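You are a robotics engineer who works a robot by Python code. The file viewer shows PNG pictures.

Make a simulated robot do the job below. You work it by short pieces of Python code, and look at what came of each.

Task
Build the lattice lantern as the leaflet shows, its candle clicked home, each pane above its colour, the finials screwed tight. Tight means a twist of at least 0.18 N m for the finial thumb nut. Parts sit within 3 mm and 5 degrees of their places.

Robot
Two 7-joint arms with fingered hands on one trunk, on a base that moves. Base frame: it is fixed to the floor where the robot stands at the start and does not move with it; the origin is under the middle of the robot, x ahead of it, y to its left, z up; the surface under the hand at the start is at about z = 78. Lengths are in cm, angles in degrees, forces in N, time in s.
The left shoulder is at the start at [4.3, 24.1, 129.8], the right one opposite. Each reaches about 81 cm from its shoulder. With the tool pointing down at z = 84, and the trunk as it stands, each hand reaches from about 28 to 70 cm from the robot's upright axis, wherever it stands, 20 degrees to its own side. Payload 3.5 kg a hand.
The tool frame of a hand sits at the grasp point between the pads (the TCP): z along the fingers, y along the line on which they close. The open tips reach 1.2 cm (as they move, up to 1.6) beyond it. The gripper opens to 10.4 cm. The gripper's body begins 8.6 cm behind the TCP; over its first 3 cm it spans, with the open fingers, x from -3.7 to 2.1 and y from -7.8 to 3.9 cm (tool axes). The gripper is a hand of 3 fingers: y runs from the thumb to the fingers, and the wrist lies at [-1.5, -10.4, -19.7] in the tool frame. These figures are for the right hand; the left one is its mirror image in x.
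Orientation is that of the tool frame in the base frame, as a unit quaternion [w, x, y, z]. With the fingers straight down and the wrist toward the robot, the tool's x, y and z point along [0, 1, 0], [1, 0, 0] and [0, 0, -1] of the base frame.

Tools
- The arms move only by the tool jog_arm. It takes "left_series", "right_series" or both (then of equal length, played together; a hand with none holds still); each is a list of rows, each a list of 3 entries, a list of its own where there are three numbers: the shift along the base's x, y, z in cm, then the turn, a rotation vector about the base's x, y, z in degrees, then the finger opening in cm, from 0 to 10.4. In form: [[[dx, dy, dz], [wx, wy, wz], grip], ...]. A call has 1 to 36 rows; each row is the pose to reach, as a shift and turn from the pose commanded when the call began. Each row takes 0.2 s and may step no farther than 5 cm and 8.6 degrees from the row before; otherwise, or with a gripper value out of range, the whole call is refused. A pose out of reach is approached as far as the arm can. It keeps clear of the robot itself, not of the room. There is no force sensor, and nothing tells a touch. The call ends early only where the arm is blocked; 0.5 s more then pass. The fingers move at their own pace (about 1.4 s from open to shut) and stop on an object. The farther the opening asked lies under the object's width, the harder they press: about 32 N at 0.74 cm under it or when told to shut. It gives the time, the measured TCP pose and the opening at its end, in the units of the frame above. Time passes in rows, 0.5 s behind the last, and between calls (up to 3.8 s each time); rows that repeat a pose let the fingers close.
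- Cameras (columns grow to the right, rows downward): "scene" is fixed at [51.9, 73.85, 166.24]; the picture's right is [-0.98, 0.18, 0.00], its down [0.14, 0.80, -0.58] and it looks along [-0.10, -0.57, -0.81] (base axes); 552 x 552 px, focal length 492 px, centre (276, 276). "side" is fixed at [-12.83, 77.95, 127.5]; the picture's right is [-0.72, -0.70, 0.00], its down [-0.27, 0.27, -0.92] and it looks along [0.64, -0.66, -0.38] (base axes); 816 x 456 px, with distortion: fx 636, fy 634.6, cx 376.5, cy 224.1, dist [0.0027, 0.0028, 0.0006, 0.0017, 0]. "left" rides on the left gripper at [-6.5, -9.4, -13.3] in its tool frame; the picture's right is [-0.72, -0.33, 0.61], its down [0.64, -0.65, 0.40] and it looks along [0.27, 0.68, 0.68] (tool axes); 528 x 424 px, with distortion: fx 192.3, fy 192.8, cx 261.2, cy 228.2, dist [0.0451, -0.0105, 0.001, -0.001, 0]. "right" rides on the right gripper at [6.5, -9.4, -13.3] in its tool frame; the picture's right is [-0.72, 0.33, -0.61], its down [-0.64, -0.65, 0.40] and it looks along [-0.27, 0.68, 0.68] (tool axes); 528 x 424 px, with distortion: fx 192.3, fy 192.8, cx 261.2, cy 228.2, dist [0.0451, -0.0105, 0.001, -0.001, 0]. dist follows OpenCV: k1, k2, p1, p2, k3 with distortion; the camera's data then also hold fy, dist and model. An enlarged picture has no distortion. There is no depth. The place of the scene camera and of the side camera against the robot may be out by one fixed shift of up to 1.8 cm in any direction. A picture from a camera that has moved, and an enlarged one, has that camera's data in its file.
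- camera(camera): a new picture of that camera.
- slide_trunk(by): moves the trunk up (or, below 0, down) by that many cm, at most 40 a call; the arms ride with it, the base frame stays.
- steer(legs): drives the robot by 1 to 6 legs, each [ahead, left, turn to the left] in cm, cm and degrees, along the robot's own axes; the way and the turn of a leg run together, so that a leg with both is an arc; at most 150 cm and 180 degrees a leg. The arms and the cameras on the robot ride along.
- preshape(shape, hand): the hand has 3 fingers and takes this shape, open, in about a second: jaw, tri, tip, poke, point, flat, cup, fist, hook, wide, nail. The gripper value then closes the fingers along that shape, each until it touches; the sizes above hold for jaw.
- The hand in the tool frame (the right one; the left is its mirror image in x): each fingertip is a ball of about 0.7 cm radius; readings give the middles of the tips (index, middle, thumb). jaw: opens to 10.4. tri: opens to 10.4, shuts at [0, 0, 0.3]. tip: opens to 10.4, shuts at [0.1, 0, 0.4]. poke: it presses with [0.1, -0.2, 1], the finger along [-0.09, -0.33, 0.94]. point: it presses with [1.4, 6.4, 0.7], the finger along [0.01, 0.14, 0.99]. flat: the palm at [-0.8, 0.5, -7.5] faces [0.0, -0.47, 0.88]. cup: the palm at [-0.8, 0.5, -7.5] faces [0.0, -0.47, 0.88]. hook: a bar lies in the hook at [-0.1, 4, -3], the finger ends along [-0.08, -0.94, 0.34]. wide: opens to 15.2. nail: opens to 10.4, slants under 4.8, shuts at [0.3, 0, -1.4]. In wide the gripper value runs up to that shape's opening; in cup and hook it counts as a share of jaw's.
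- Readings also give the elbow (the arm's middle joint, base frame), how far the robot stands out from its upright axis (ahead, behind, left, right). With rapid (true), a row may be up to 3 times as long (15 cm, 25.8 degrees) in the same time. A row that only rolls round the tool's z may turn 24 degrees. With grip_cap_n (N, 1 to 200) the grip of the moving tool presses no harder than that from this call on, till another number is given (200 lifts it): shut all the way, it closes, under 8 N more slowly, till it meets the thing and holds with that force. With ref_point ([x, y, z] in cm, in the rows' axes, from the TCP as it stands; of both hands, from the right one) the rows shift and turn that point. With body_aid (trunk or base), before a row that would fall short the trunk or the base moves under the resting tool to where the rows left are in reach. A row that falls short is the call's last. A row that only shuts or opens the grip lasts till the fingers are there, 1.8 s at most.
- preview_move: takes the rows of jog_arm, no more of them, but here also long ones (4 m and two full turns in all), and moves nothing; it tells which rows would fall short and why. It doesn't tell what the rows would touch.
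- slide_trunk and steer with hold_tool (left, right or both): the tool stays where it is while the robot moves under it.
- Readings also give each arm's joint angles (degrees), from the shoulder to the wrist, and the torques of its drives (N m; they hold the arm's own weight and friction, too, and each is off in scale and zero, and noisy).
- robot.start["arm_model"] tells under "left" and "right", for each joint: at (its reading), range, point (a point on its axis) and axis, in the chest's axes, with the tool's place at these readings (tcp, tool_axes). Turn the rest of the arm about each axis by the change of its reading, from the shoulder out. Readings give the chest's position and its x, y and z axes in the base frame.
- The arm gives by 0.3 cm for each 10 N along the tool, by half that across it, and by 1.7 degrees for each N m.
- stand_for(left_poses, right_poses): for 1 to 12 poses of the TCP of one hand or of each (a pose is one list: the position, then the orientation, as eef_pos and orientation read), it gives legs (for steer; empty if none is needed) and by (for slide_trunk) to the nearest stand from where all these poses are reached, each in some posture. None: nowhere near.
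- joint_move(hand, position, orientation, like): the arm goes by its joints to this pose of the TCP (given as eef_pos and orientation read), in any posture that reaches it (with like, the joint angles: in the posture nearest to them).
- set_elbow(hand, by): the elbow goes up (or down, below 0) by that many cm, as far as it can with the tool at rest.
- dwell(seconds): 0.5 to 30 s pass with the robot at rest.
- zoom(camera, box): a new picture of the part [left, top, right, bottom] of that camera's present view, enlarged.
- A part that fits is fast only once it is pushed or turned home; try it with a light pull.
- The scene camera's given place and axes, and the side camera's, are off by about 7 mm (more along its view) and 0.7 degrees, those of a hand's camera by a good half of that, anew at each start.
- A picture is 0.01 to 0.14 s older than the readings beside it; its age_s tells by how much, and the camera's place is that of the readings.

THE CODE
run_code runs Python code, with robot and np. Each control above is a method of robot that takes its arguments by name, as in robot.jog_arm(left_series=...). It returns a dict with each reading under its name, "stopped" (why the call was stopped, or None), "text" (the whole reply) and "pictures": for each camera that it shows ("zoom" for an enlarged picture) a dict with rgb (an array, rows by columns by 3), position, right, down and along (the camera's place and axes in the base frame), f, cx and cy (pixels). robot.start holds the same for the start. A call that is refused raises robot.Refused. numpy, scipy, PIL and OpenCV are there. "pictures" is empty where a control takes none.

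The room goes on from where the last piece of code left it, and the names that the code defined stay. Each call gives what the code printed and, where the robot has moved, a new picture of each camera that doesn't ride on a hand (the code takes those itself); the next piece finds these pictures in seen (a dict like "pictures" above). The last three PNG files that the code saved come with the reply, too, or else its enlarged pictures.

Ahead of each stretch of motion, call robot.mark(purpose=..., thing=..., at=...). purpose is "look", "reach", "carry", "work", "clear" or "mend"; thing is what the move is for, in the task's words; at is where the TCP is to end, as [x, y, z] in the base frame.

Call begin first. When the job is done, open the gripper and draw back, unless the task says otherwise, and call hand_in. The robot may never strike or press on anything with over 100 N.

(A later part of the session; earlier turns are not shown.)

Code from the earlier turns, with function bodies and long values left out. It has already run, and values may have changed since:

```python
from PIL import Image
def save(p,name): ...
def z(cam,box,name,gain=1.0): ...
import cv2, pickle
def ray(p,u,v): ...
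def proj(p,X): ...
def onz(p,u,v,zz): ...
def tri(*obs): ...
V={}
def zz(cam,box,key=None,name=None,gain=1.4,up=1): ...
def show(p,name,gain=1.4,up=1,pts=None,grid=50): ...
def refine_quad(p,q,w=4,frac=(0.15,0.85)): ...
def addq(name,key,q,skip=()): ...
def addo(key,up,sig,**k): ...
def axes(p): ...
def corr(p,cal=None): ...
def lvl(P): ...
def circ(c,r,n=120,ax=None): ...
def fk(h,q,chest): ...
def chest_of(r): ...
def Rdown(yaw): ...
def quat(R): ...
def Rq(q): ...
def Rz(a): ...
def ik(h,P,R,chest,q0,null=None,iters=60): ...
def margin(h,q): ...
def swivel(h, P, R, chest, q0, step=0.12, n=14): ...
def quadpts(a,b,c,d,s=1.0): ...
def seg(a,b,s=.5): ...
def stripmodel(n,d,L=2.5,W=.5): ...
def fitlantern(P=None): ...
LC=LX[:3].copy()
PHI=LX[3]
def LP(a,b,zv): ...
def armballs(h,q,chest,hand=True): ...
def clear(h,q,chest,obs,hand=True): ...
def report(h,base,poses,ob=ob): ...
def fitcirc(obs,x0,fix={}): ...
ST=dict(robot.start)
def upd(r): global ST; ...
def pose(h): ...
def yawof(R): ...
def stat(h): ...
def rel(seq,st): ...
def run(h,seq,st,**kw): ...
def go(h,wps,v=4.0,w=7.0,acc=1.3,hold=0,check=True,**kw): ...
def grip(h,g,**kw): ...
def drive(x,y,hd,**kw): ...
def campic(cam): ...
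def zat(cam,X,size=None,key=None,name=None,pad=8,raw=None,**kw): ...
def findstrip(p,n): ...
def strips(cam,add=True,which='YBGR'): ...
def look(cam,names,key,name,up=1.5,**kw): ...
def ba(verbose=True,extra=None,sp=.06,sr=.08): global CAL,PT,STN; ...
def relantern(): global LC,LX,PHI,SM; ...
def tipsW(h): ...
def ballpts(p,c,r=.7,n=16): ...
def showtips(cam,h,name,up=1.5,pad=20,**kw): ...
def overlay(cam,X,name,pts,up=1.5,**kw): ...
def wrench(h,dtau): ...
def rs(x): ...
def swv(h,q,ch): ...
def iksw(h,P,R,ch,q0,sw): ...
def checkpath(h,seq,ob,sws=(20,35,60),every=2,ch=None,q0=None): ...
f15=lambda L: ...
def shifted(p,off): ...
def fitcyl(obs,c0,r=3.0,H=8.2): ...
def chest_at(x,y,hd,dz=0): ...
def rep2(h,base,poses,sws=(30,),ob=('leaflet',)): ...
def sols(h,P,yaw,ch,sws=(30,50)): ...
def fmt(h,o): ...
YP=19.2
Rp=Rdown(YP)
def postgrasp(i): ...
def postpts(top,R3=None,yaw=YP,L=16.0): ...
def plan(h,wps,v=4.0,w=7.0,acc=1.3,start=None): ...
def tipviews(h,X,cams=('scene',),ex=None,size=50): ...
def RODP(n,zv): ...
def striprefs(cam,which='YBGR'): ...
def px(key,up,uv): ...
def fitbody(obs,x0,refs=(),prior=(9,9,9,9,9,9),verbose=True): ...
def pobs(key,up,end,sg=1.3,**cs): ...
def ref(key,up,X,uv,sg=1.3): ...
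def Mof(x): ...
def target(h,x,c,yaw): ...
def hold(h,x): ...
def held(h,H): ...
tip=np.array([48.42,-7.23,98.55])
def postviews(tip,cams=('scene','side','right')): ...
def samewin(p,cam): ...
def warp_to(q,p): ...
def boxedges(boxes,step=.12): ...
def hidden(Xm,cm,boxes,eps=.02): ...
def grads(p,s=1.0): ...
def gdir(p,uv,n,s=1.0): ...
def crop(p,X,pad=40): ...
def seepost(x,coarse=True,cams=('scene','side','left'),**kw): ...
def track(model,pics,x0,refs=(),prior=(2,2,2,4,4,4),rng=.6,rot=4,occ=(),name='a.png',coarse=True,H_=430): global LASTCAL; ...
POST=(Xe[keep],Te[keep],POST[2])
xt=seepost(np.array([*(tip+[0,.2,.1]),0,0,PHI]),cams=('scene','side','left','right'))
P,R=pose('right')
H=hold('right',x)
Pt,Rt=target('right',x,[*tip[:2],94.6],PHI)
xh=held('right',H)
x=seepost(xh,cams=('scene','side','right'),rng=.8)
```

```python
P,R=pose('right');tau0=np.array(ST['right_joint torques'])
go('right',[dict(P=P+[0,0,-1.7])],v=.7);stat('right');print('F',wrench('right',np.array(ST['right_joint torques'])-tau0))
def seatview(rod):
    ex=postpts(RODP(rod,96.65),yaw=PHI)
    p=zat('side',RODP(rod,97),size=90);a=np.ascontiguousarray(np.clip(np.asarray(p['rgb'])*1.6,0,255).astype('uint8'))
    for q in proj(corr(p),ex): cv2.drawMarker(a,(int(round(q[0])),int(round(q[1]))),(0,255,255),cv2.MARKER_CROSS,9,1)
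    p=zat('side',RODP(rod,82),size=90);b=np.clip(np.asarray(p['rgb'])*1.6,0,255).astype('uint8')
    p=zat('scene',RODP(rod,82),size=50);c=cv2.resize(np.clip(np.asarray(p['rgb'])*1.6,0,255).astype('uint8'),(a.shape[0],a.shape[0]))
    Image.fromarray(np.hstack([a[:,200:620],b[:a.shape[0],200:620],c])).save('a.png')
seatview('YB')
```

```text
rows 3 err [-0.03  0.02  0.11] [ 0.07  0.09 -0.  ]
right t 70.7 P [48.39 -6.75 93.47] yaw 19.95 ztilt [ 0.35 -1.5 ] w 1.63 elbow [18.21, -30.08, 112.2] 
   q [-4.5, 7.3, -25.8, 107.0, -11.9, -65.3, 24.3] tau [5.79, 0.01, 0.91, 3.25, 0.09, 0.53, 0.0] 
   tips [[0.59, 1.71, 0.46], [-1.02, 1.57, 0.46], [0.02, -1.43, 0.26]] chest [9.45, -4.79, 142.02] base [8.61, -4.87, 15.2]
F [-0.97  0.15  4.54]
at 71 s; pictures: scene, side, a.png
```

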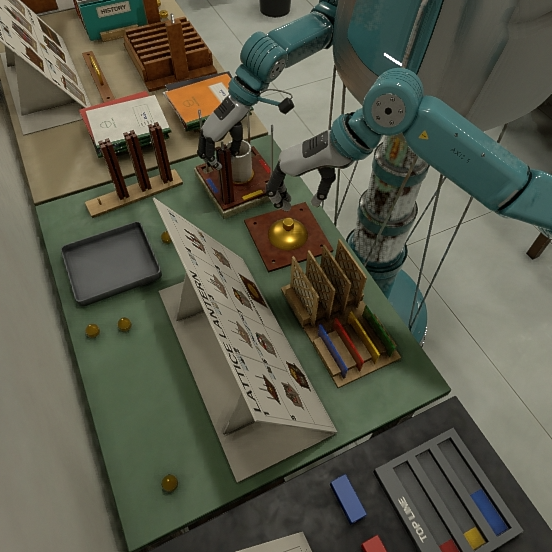

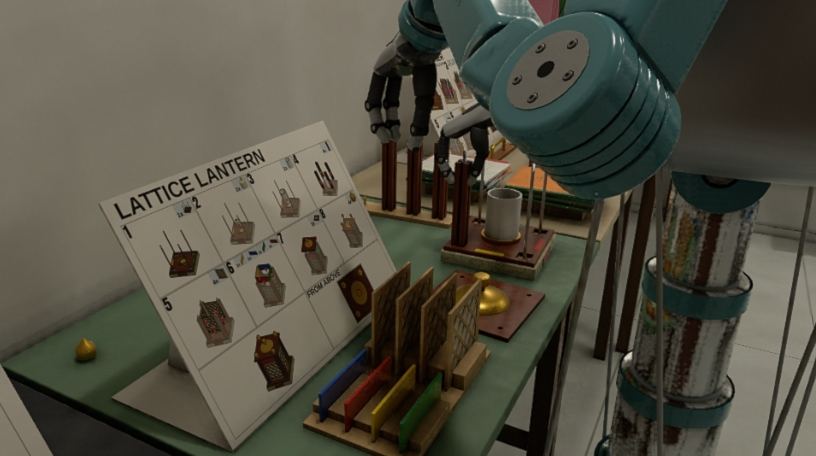

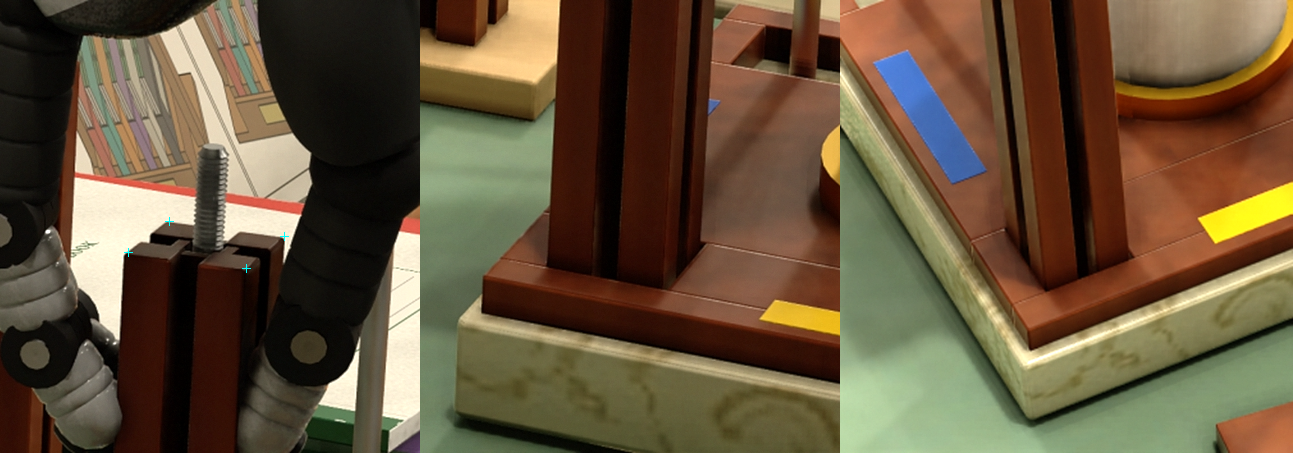

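```python
def toolcam(p):
    sx=1 if p['cam']=='right' else -1;q={k:v for k,v in p.items() if not k.startswith('_g')}
    q['position']=np.array([6.5*sx,-9.42,-13.32]);q['along']=np.array([-.268*sx,.683,.680]);q['down']=np.array([-.641*sx,-.653,.403]);q['right']=np.array([-.719,.328*sx,-.613*sx]);return q
def postgrasp(i): return np.array([*PT[f'P{i}'][:2],PT[f'P{i}'][2]-1.4])-Rp@[-.08,0,0]
def nextpost(i,rod):
    P,R=pose('right');Pg=postgrasp(i)
    robot.mark(purpose='clear',thing='corner post',at=[P[0],P[1],101.5])
    grip('right',3.9,grip_cap_n=200)
    robot.mark(purpose='reach',thing='corner post',at=Pg.tolist())
    go('right',[dict(P=[P[0],P[1],102],r=2),dict(P=[Pg[0],Pg[1],102],R=Rp,r=3),dict(P=Pg,v=2)],hold=1);stat('right')
    return seegrasp(i)
def seegrasp(i):
    P,R=pose('right');top=PT[f'P{i}'];t=R.T@(top-P)
    p=zat('right',[top,top-[0,0,5]],size=130);pt=toolcam(p);C8=np.array([t+[a,b,c] for a in(-1.2,1.2) for b in(-1.2,1.2) for c in(0,7)])
    # track in the tool frame, turned upright
    F=np.diag([1.,-1,-1]);pu=dict(pt)
    for k in('position','right','down','along'): pu[k]=F@pt[k]
    x0=np.array([*(F@t-[0,0,16]),0,0,0]);global LC,PHI
    xx=track(POSTTOP,[pu],[*(F@t),0,0,0],prior=(1,1,.03,.2,.2,.5),rng=.5,rot=1)
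    o=F@xx[:3];print('post top in tool: by map',t,'seen',o);return o
POSTTOP=(POST[0][POST[0][:,2]>11]-[0,0,16],POST[1][POST[0][:,2]>11],[(np.array(c)-[0,0,16],h_) for c,h_ in POST[2]])
o=nextpost(2,'BG')
```

```text
rows 16 err [ 0.03  0.12 -0.2 ] [0.04 0.25 0.02]
right t 75.3 P [ 72.86 -14.68  93.63] yaw 19.22 ztilt [-0.25  0.04] w 3.67 elbow [37.37, -28.72, 118.86] 
   q [34.8, 13.8, -17.8, 53.7, 19.7, -47.5, 2.6] tau [16.91, 1.05, 1.31, 4.44, -0.04, 0.79, 0.03] 
   tips [[0.68, 2.66, 0.44], [-1.1, 2.73, 0.4], [-0.01, -2.72, 0.33]] chest [9.47, -4.78, 142.05] base [8.61, -4.87, 15.2]
track [-0.08  0.17  1.6  -0.15 -0.14  0.24] sd [0.11 0.11 0.03 0.18 0.17 0.3 ] ['right 212/308']
post top in tool: by map [-0.18 -0.08 -1.6 ] seen [-0.08 -0.17 -1.6 ]
at 75 s; pictures: scene, side, a.png
```

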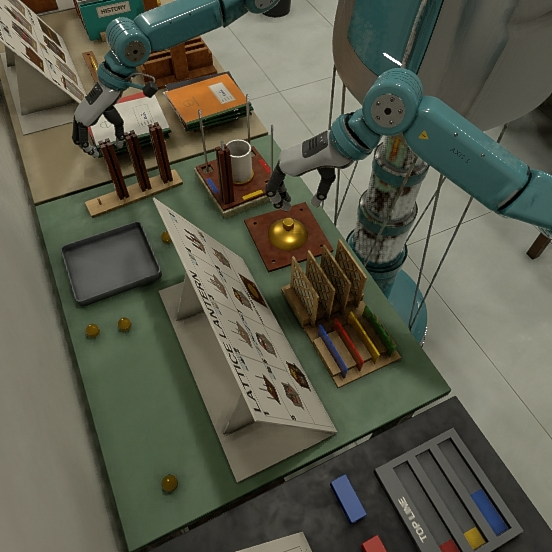

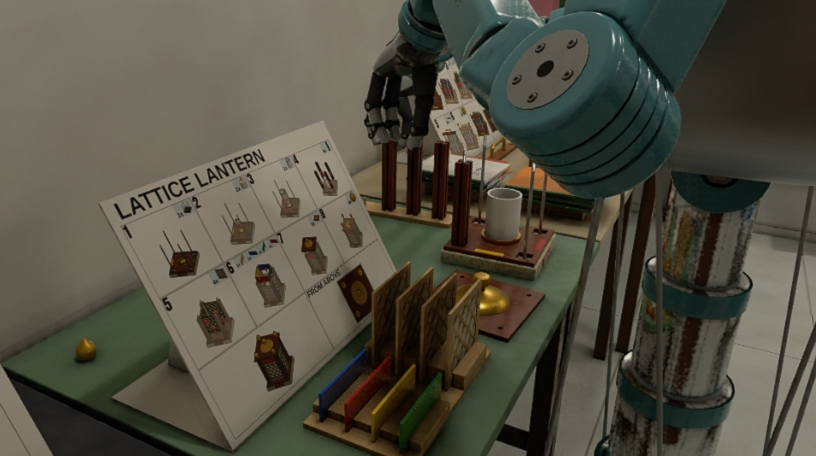

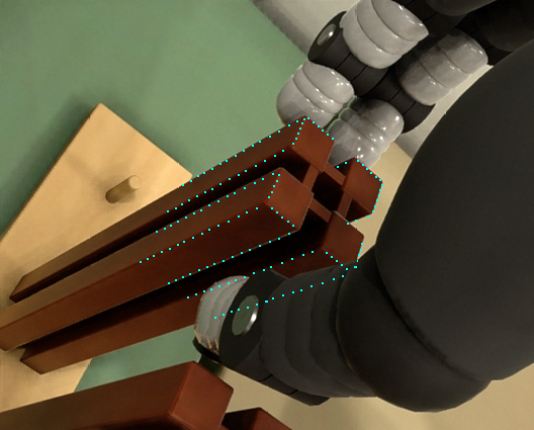

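```python
TIP=dict(YB=tip,BG=np.array([52.10,-18.30,98.55]),RY=RODP('RY',98.55),GR=RODP('GR',98.55))
def carrypost(i,rod,up=14):
    global H
    grip('right',0,grip_cap_n=6)
    H=hold('right',np.array([*PT[f'P{i}'][:2],79.23,0,0,YP]))
    robot.mark(purpose='carry',thing='corner post',at=RODP(rod,95).tolist())
    upd(robot.slide_trunk(by=up));P,R=pose('right')
    Pt,Rt=target('right',held('right',H),TIP[rod]+[0,0,1.5],PHI)
    go('right',[dict(P=[P[0],P[1],Pt[2]+1.2],r=2.5),dict(P=Pt+[0,0,1.2],R=Rt,r=1.2),dict(P=Pt,v=.8)],hold=1);stat('right')
    x=seepost(held('right',H),cams=('scene','side','left','right'),rng=1.0);print('foot rel rod',x[:3]-TIP[rod]);H=hold('right',x);return x
x=carrypost(2,'BG')
```

```text
rows 12 err [-0.06  0.12  0.23] [ 0.09 -0.07 -0.27]
right t 81.5 P [ 52.03 -18.03 114.67] yaw 18.14 ztilt [-0.19  0.13] w 1.67 elbow [19.91, -37.51, 127.78] 
   q [-6.1, 20.6, -9.2, 120.6, 10.3, -73.9, 16.3] tau [6.82, 1.62, 1.41, 4.57, -0.21, 0.89, 0.01] 
   tips [[0.7, 1.33, 0.23], [-1.12, 1.3, 0.32], [0.0, -1.66, 0.21]] chest [8.98, -4.84, 156.02] base [8.61, -4.87, 15.2]
track [ 52.11 -18.22 100.04   0.01  -1.66  16.25] sd [0.02 0.03 0.02 0.08 0.06 0.21] ['scene 243/352', 'side 184/265', 'side 164/308', 'left 191/264', 'right 168/264']
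foot rel rod [0.01 0.08 1.49]
at 82 s; pictures: scene, side, a.png
```

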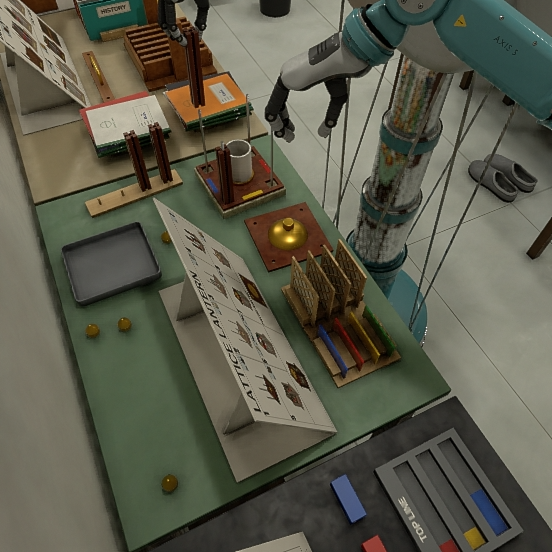

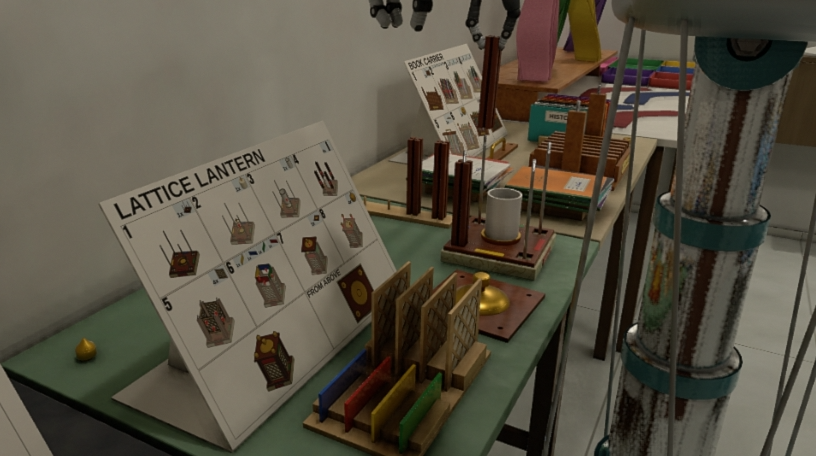

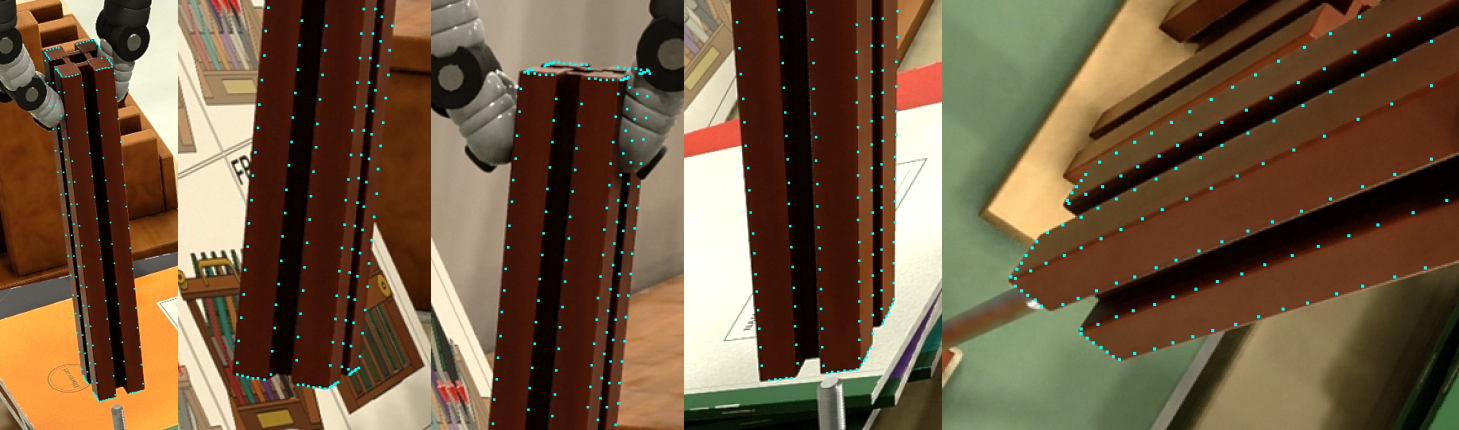

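```python
def nudge(x,rod,above=.3,v=.6):
    global H
    P,R=pose('right');d=TIP[rod]+[0,0,above]-x[:3]
    go('right',[dict(P=P+d)],v=v,hold=1)
    x=seepost(x+[*d,0,0,0],cams=('scene','side','left','right'),rng=.5,rot=2);print('foot rel rod',x[:3]-TIP[rod],'w',ST['right_width']);H=hold('right',x);return x
x=nudge(x,'BG')
```

```text
rows 4 err [ 0.04 -0.03 -0.33] [0. 0. 0.]
track [ 52.18 -18.29  98.76   0.11  -1.6   16.51] sd [0.02 0.02 0.02 0.08 0.06 0.21] ['scene 253/352', 'side 181/265', 'side 148/308', 'left 190/264', 'right 172/264']
foot rel rod [0.08 0.01 0.21] w 1.67
at 83 s; pictures: scene, side, a.png
```

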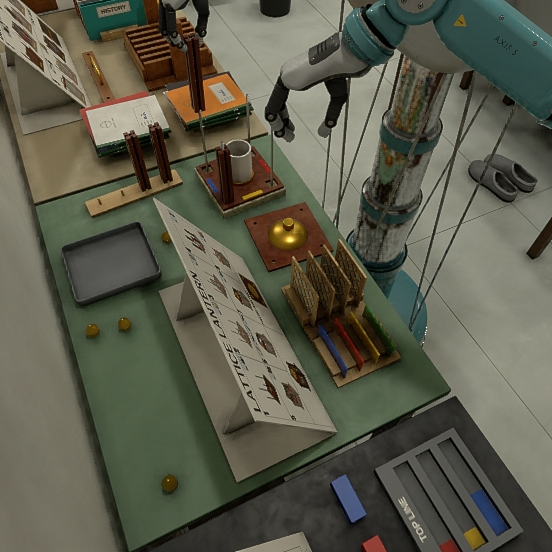

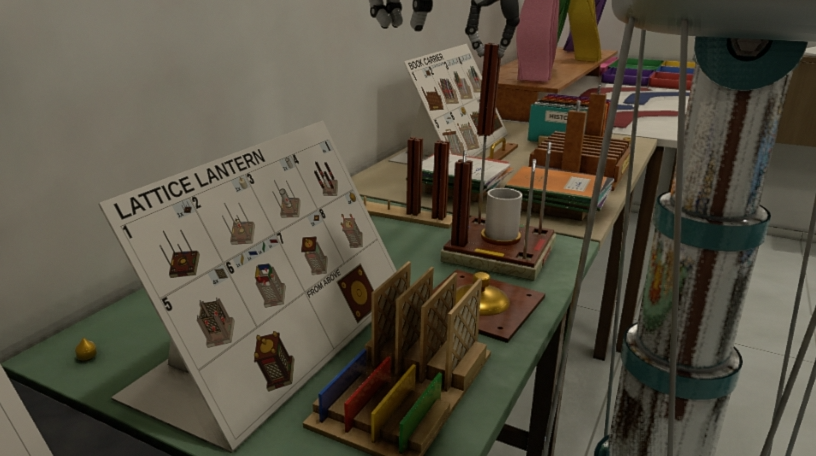

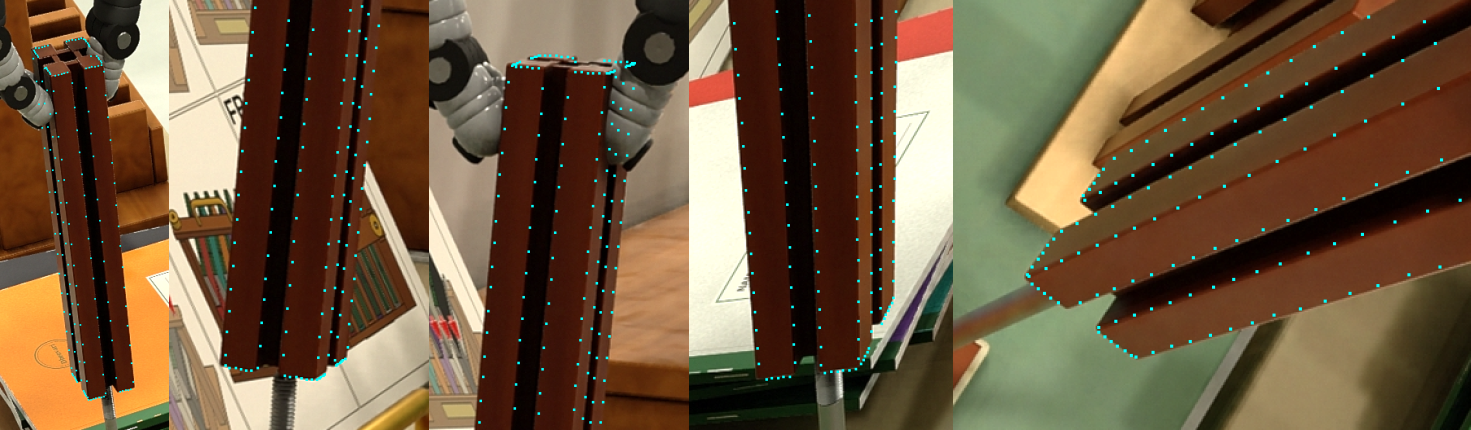

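```python
def engage(x,rod,k=.8):
    global H
    P,R=pose('right');d=(TIP[rod]-x[:3])*[k,k,0]
    go('right',[dict(P=P+d+[0,0,-.15],r=.1),dict(P=P+d+[0,0,-1.3])],v=.5)
    x=seepost(x+[d[0],d[1],-.9,0,0,0],cams=('scene','side'),rng=.9,rot=3);print('foot rel rod',x[:3]-TIP[rod],'w',ST['right_width']);H=hold('right',x);return x
x=engage(x,'BG')
```

```text
rows 3 err [-0.15 -0.01  0.11] [0. 0. 0.]
track [ 52.09 -18.4   97.43   0.37  -2.09  16.05] sd [0.02 0.04 0.03 0.11 0.06 0.35] ['scene 247/352', 'side 196/265', 'side 161/308']
foot rel rod [-0.01 -0.1  -1.12] w 1.67
at 84 s; pictures: scene, side, a.png
```

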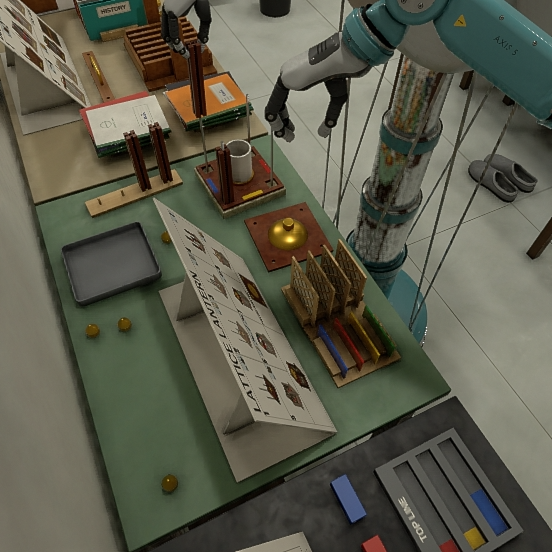

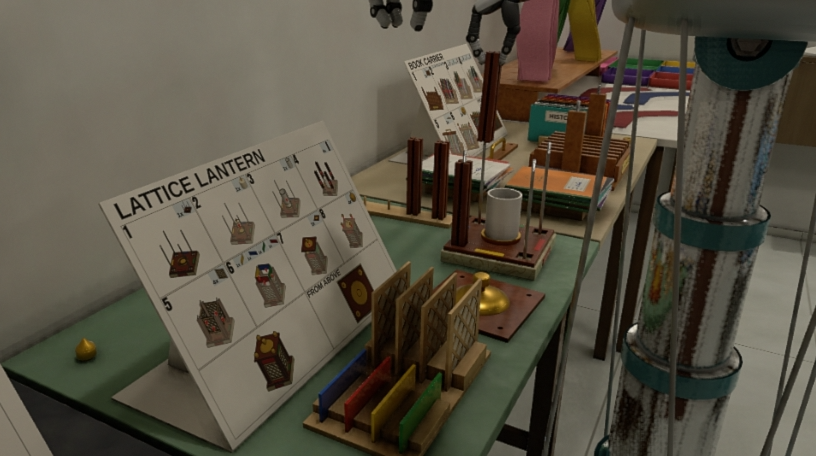

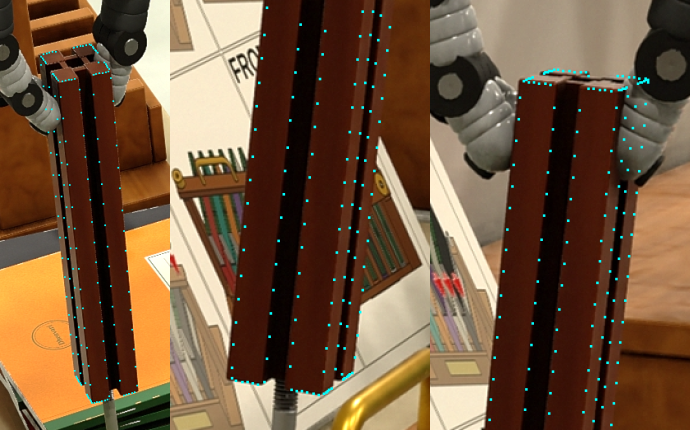

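```python
def seetop(xfoot,cams=('scene','side','right'),name='a.png'):
    M=Mof(xfoot);T=xfoot[:3]+M@[0,0,16];C8=np.array([T+M@[a,b,c] for a in(-1.2,1.2) for b in(-1.2,1.2) for c in(0,-5)]);pics=[];refs=[]
    for c in cams:
        pics.append(crop(zat(c,C8,size={'scene':92,'side':136}.get(c,130)),C8))
        if c in('left','right'): refs+=striprefs(c)
    return track(POSTTOP,pics,[*T,0,0,xfoot[5]],refs,prior=(.1,.1,2,.3,.3,4),rng=.5,rot=1,name=name)
def slidedown(x,rod,trunk):
    global H
    Pt,Rt=target('right',x,[*TIP[rod][:2],94.4],PHI)
    go('right',[dict(P=Pt,R=Rt)],v=1.5,w=1.2)
    upd(robot.slide_trunk(by=-trunk))
    xh=held('right',H);xh[:2]=TIP[rod][:2];xh[3:5]=0
    xt=seetop(xh);print('top',xt,'by arm',xh[2]+16,'w',ST['right_width']);return xt
xt=slidedown(x,'BG',10.5)
```

```text
rows 4 err [ 0.18 -0.04  0.09] [-0.04 -0.19  0.14]
track [ 52.15 -18.18 100.05  -0.55  -0.12  17.38] sd [0.02 0.03 0.02 0.17 0.17 0.3 ] ['scene 201/308', 'side 168/308', 'right 191/308']
top [ 52.15 -18.18 100.05  -0.55  -0.12  17.38] by arm 100.05528019534265 w 1.7
at 87 s; pictures: scene, side, a.png
```

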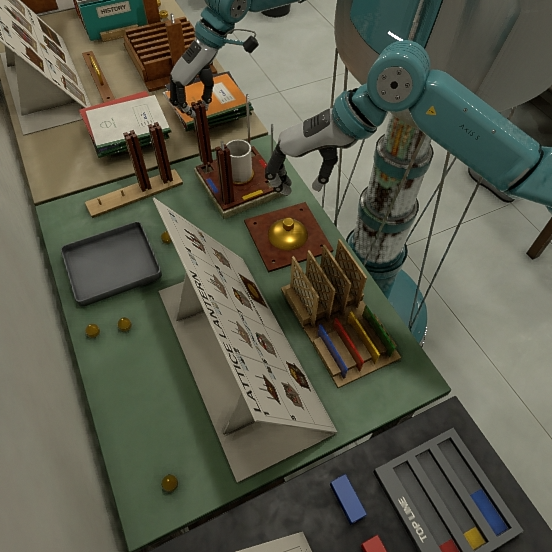

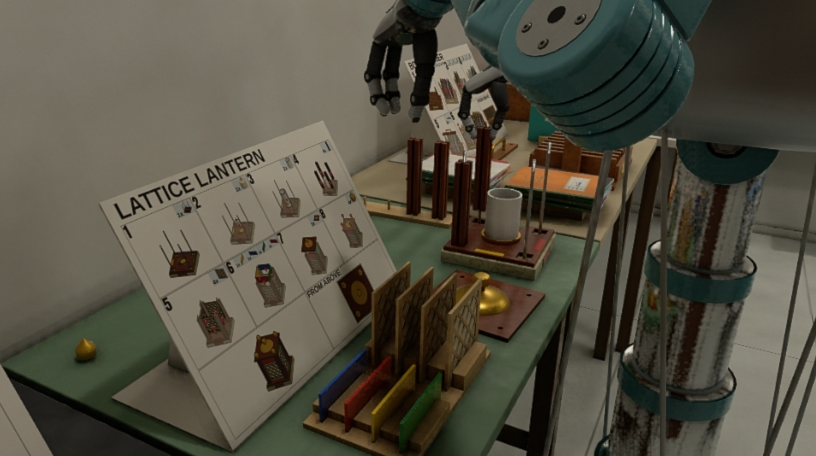

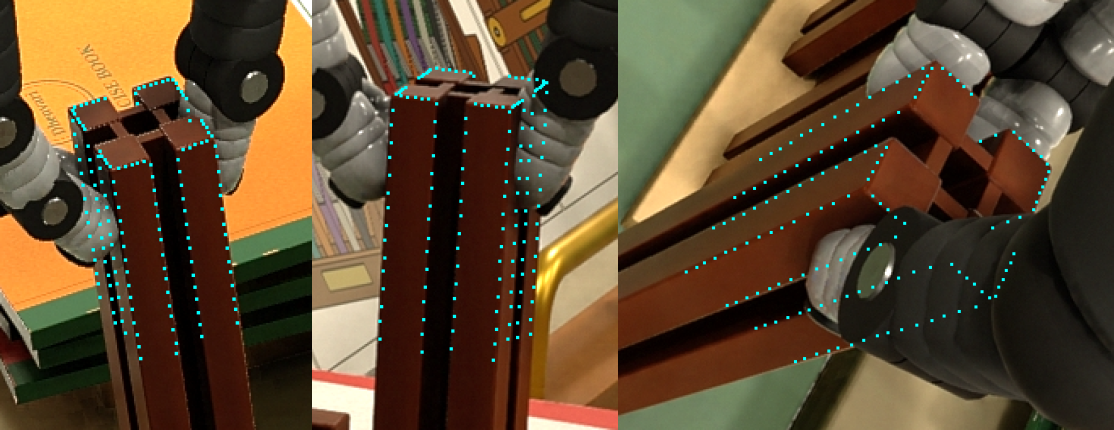

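```python
def seat(xt,rod):
    P,R=pose('right');tau0=np.array(ST['right_joint torques']);dz=96.65-xt[2];d=np.array([*(TIP[rod][:2]-xt[:2])*.7,0]);R2=Rz(PHI-xt[5])@R
    go('right',[dict(P=P+d+[0,0,dz+1.3],R=R2,r=.3),dict(P=P+d+[0,0,dz-.22],v=.6)],v=1.5);print('F',wrench('right',np.array(ST['right_joint torques'])-tau0))
    xt=seetop(np.array([*TIP[rod][:2],80.7,0,0,PHI]),name='b.png');seatview(rod);return xt
xt=seat(xt,'BG')
```

```text
rows 5 err [-0.04 -0.05 -0.05] [ 0.05 -0.16 -0.02]
F [2.27 1.34 3.64]
track [ 52.03 -18.24  96.67  -0.39  -0.25  18.15] sd [0.02 0.03 0.02 0.16 0.17 0.31] ['scene 172/308', 'side 196/308', 'right 161/308']
at 88 s; pictures: scene, side, b.png, a.png
```

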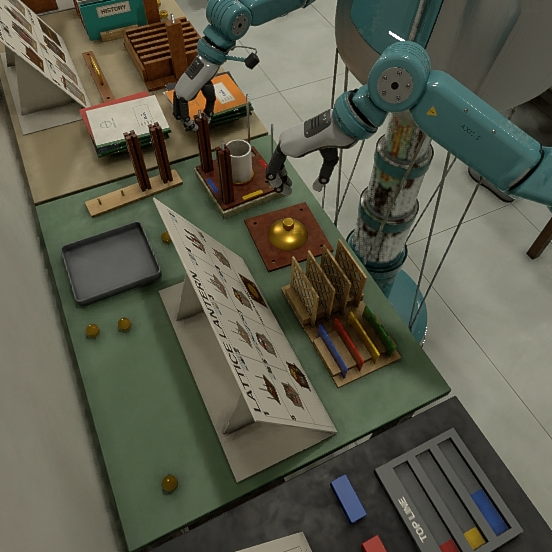

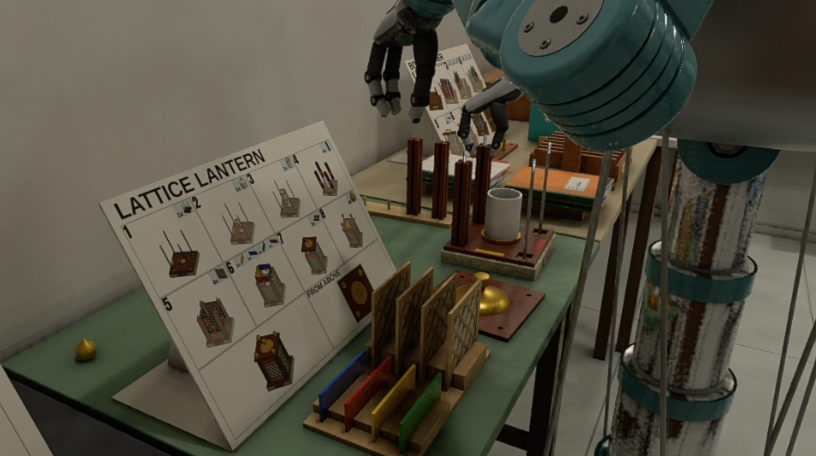

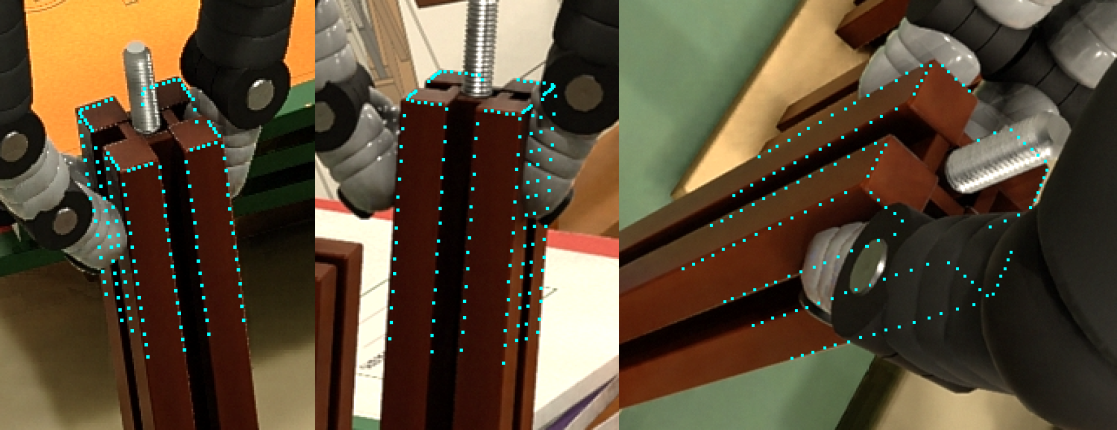

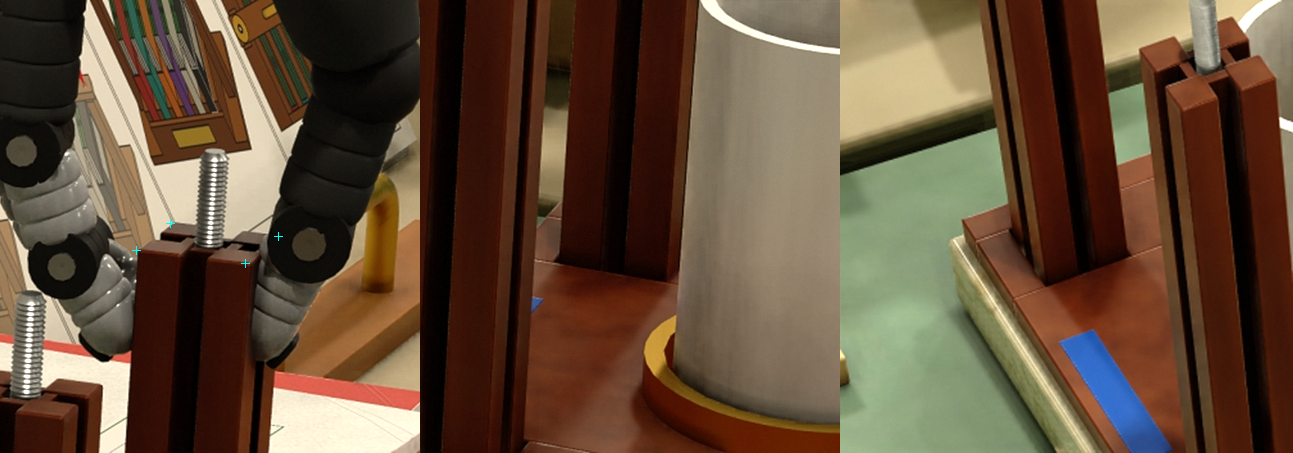

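```python
o=nextpost(1,'GR')
X=np.array([TIP['GR'],TIP['RY']])
p=zat('scene',X,size=70,key='s_t');show(p,'b.png',up=1.5,pts=proj(corr(p),X));print(proj(corr(p),X)*1.5)
p=zat('side',X,size=70,key='d_t');show(p,'c.png',pts=proj(corr(p),X));print(proj(corr(p),X))
```

```text
rows 13 err [ 0.05  0.11 -0.  ] [0.04 0.25 0.02]
right t 92.6 P [ 67.58 -16.53  93.84] yaw 19.22 ztilt [-0.25  0.04] w 3.99 elbow [32.27, -30.99, 119.55] 
   q [22.5, 15.4, -15.1, 65.0, 17.3, -46.8, 4.1] tau [14.25, 2.5, 1.9, 4.37, -0.03, 0.61, 0.1] 
   tips [[0.56, 2.74, 0.35], [-1.12, 2.6, 0.27], [0.03, -2.81, 0.28]] chest [9.32, -4.8, 145.56] base [8.61, -4.87, 15.2]
track [-0.16  0.26  1.41 -0.2  -0.12  0.13] sd [0.11 0.11 0.03 0.18 0.17 0.3 ] ['right 189/308']
post top in tool: by map [-0.16 -0.09 -1.4 ] seen [-0.16 -0.26 -1.41]
[[268.2  238.22]
 [560.81 590.88]]
[[496.79 126.61]
 [319.57 324.95]]
at 93 s; pictures: scene, side, a.png, b.png, c.png
```

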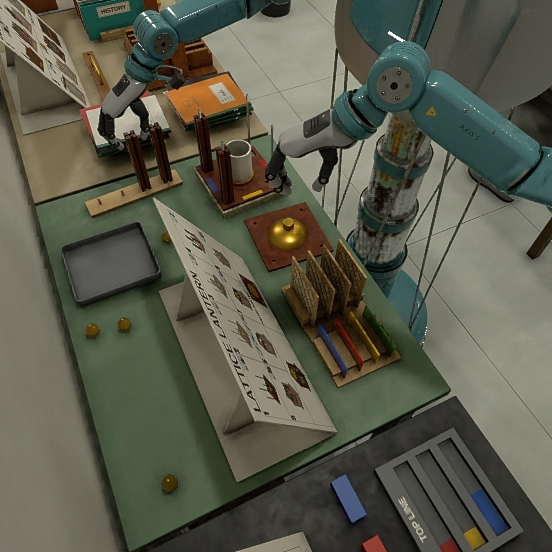

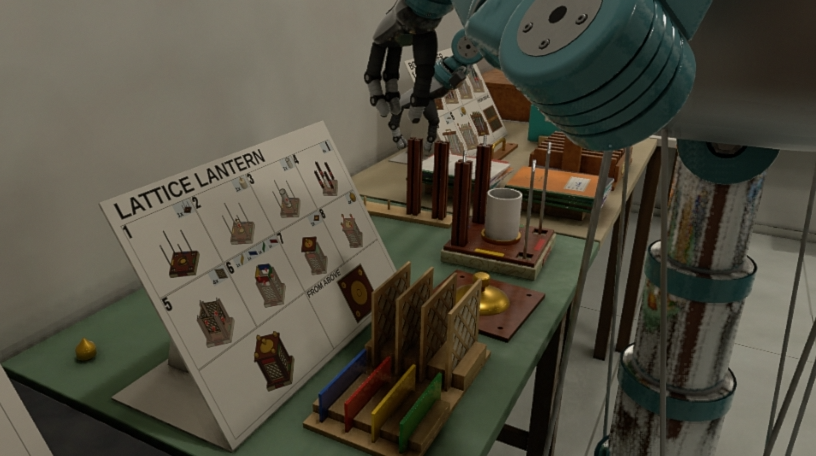

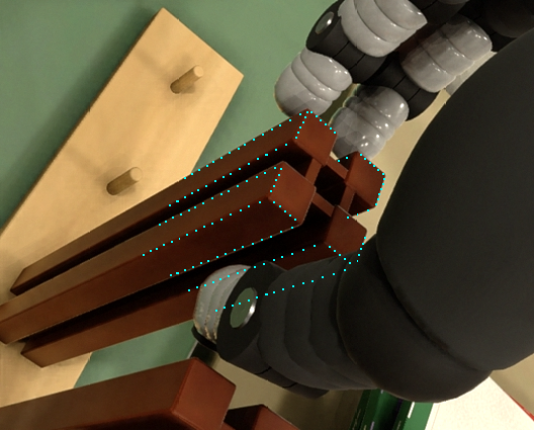

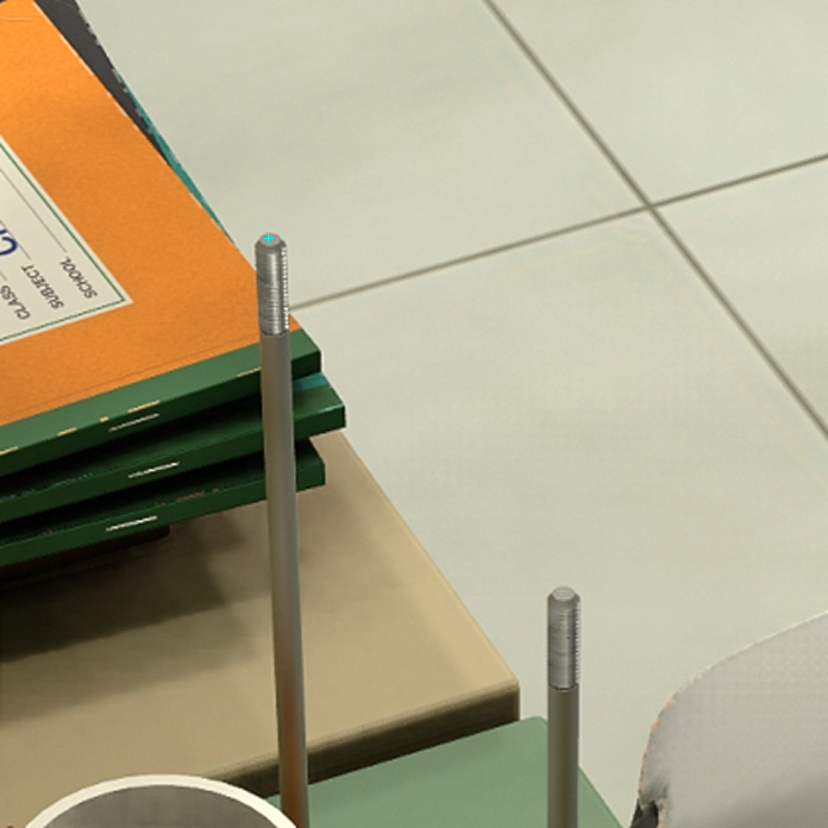

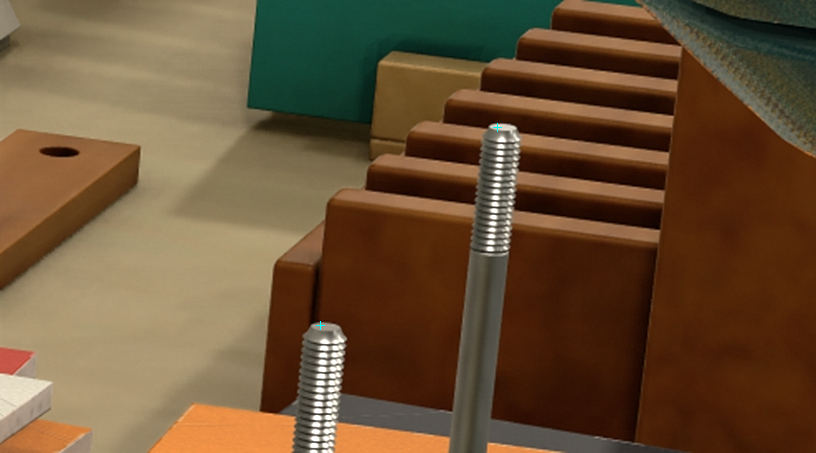

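```python
for n,a,b in (('GR',(270,239),(503,127)),('RY',(563,593),(325,326))):
    X,e=tri((corr(V['s_t']),*f15([a])[0]),(corr(V['d_t']),*b));print(n,X,e,X-TIP[n]);TIP[n]=np.array([*(TIP[n][:2]+.8*(X-TIP[n])[:2]),98.55])
x=carrypost(1,'GR',up=17)
```

```text
GR [ 41.07 -22.02  98.52] [0.03, 0.03] [-0.05 -0.07 -0.03]
RY [ 37.4  -10.97  98.52] [0.03, 0.03] [-0.05 -0.02 -0.03]
rows 13 err [-0.06 -0.13  0.03] [0.23 0.12 0.24]
right t 99.4 P [ 41.05 -22.   114.71] yaw 18.65 ztilt [-0.37  0.27] w 1.32 elbow [7.89, -40.83, 137.23] 
   q [-32.3, 20.7, -5.8, 125.6, 4.6, -54.6, 16.5] tau [0.6, 1.7, 1.2, 4.88, -0.07, 0.73, -0.01] 
   tips [[0.67, 1.17, 0.34], [-1.09, 1.33, 0.53], [0.02, -1.69, 0.31]] chest [8.93, -4.92, 162.65] base [8.61, -4.87, 15.2]
track [ 40.69 -22.22 100.12   0.2   -0.48  18.49] sd [0.02 0.02 0.02 0.09 0.05 0.23] ['scene 245/352', 'side 164/265', 'side 170/308', 'left 166/243', 'right 135/264']
foot rel rod [-0.38 -0.21  1.57]
at 99 s; pictures: scene, side, a.png
```

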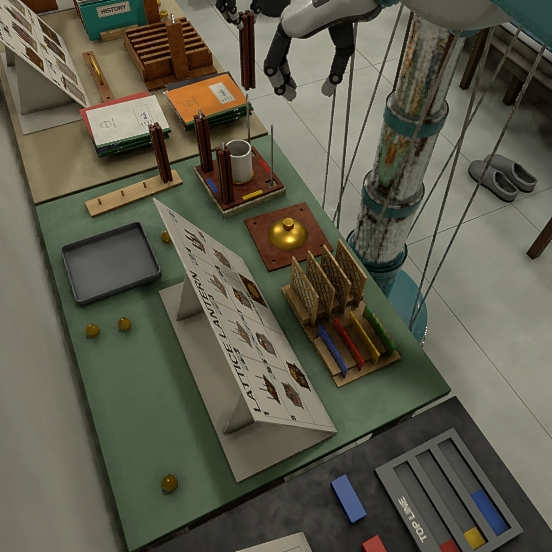

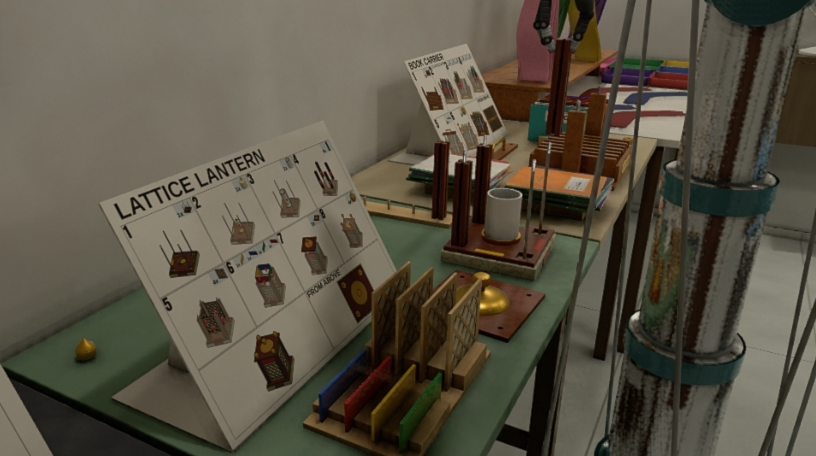

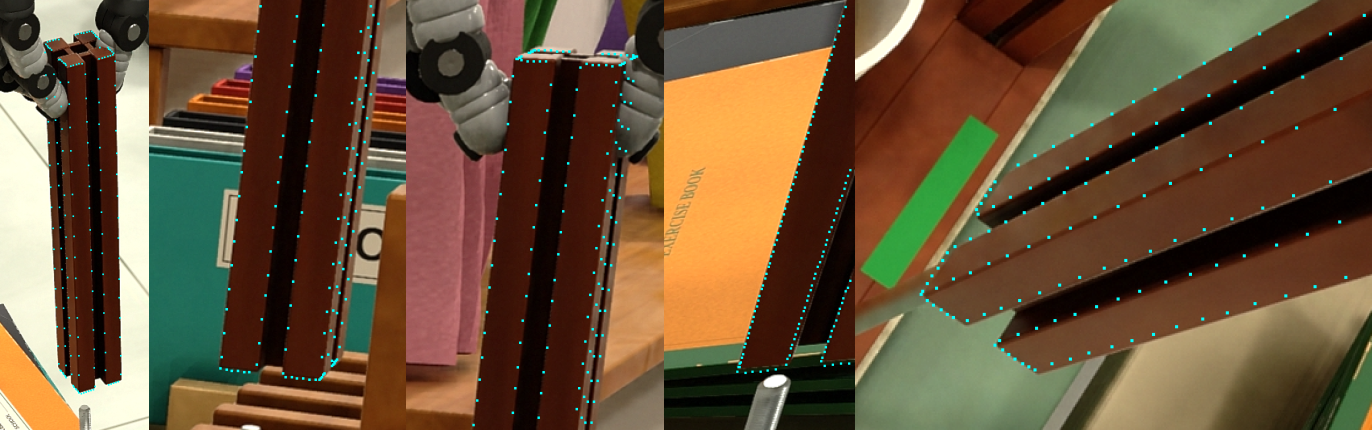

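```python
x=nudge(x,'GR',above=.35);print(ST['right_fingertips'])
```

```text
rows 4 err [ 0.12  0.06 -0.08] [-0.16 -0.03  0.  ]
track [ 41.13 -22.07  98.81  -0.1   -0.31  18.09] sd [0.02 0.02 0.02 0.08 0.05 0.23] ['scene 284/352', 'side 120/265', 'side 126/308', 'left 124/259', 'right 155/264']
foot rel rod [ 0.05 -0.06  0.26] w 1.32
[[0.67, 1.17, 0.34], [-1.09, 1.33, 0.53], [0.02, -1.69, 0.31]]
at 100 s; pictures: scene, side, a.png
```

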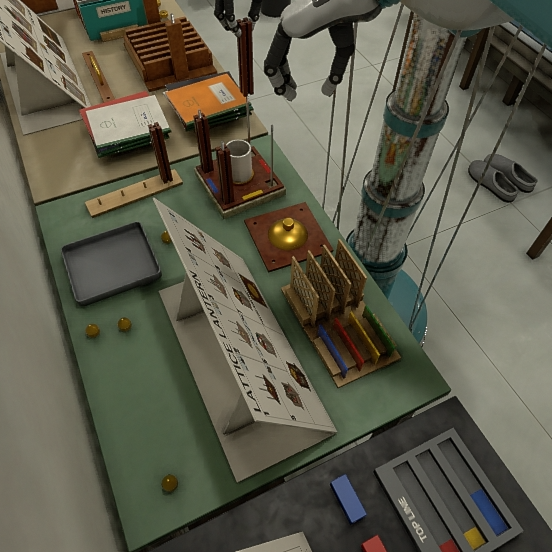

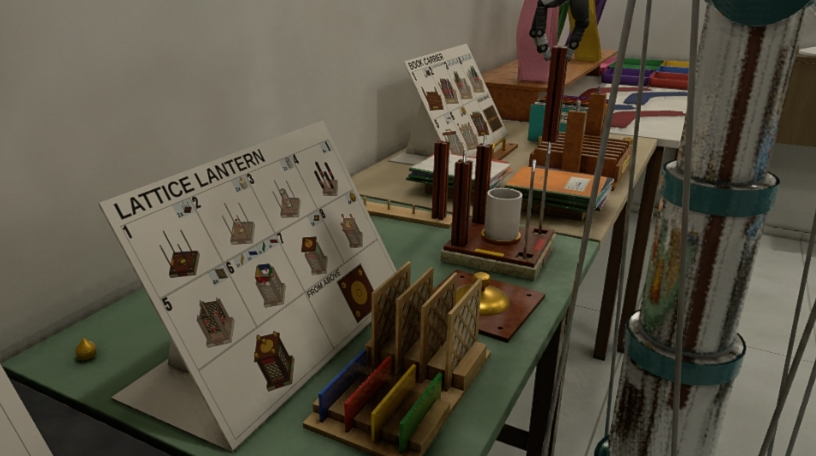

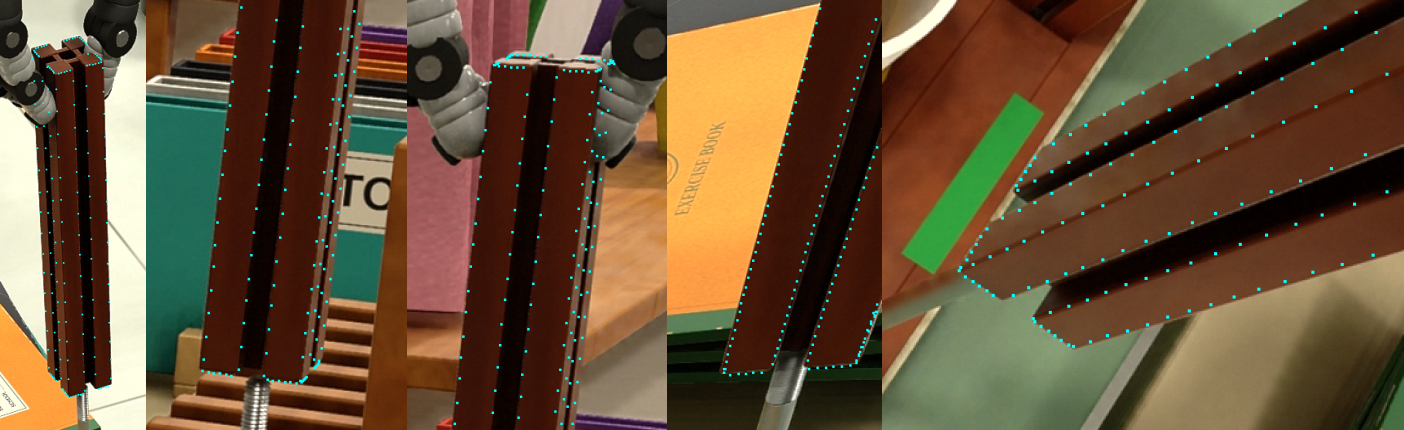

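```python
x=engage(x,'GR',k=.6)
if x[2]<97.8 and np.linalg.norm(x[:2]-TIP['GR'][:2])<.25: xt=slidedown(x,'GR',11)
```

```text
rows 3 err [ 0.02  0.11 -0.09] [0. 0. 0.]
track [ 41.2  -22.04  97.36  -0.13  -0.58  19.79] sd [0.02 0.04 0.03 0.11 0.06 0.31] ['scene 265/352', 'side 180/265', 'side 169/308']
foot rel rod [ 0.13 -0.03 -1.19] w 1.32
rows 4 err [-0.04 -0.12  0.23] [-0.03 -0.23 -0.  ]
track [ 41.06 -21.94  99.67  -0.1   -0.35  16.88] sd [0.02 0.03 0.02 0.16 0.16 0.3 ] ['scene 236/308', 'side 166/308', 'right 129/308']
top [ 41.06 -21.94  99.67  -0.1   -0.35  16.88] by arm 99.64387890196058 w 1.31
at 105 s; pictures: scene, side, a.png
```

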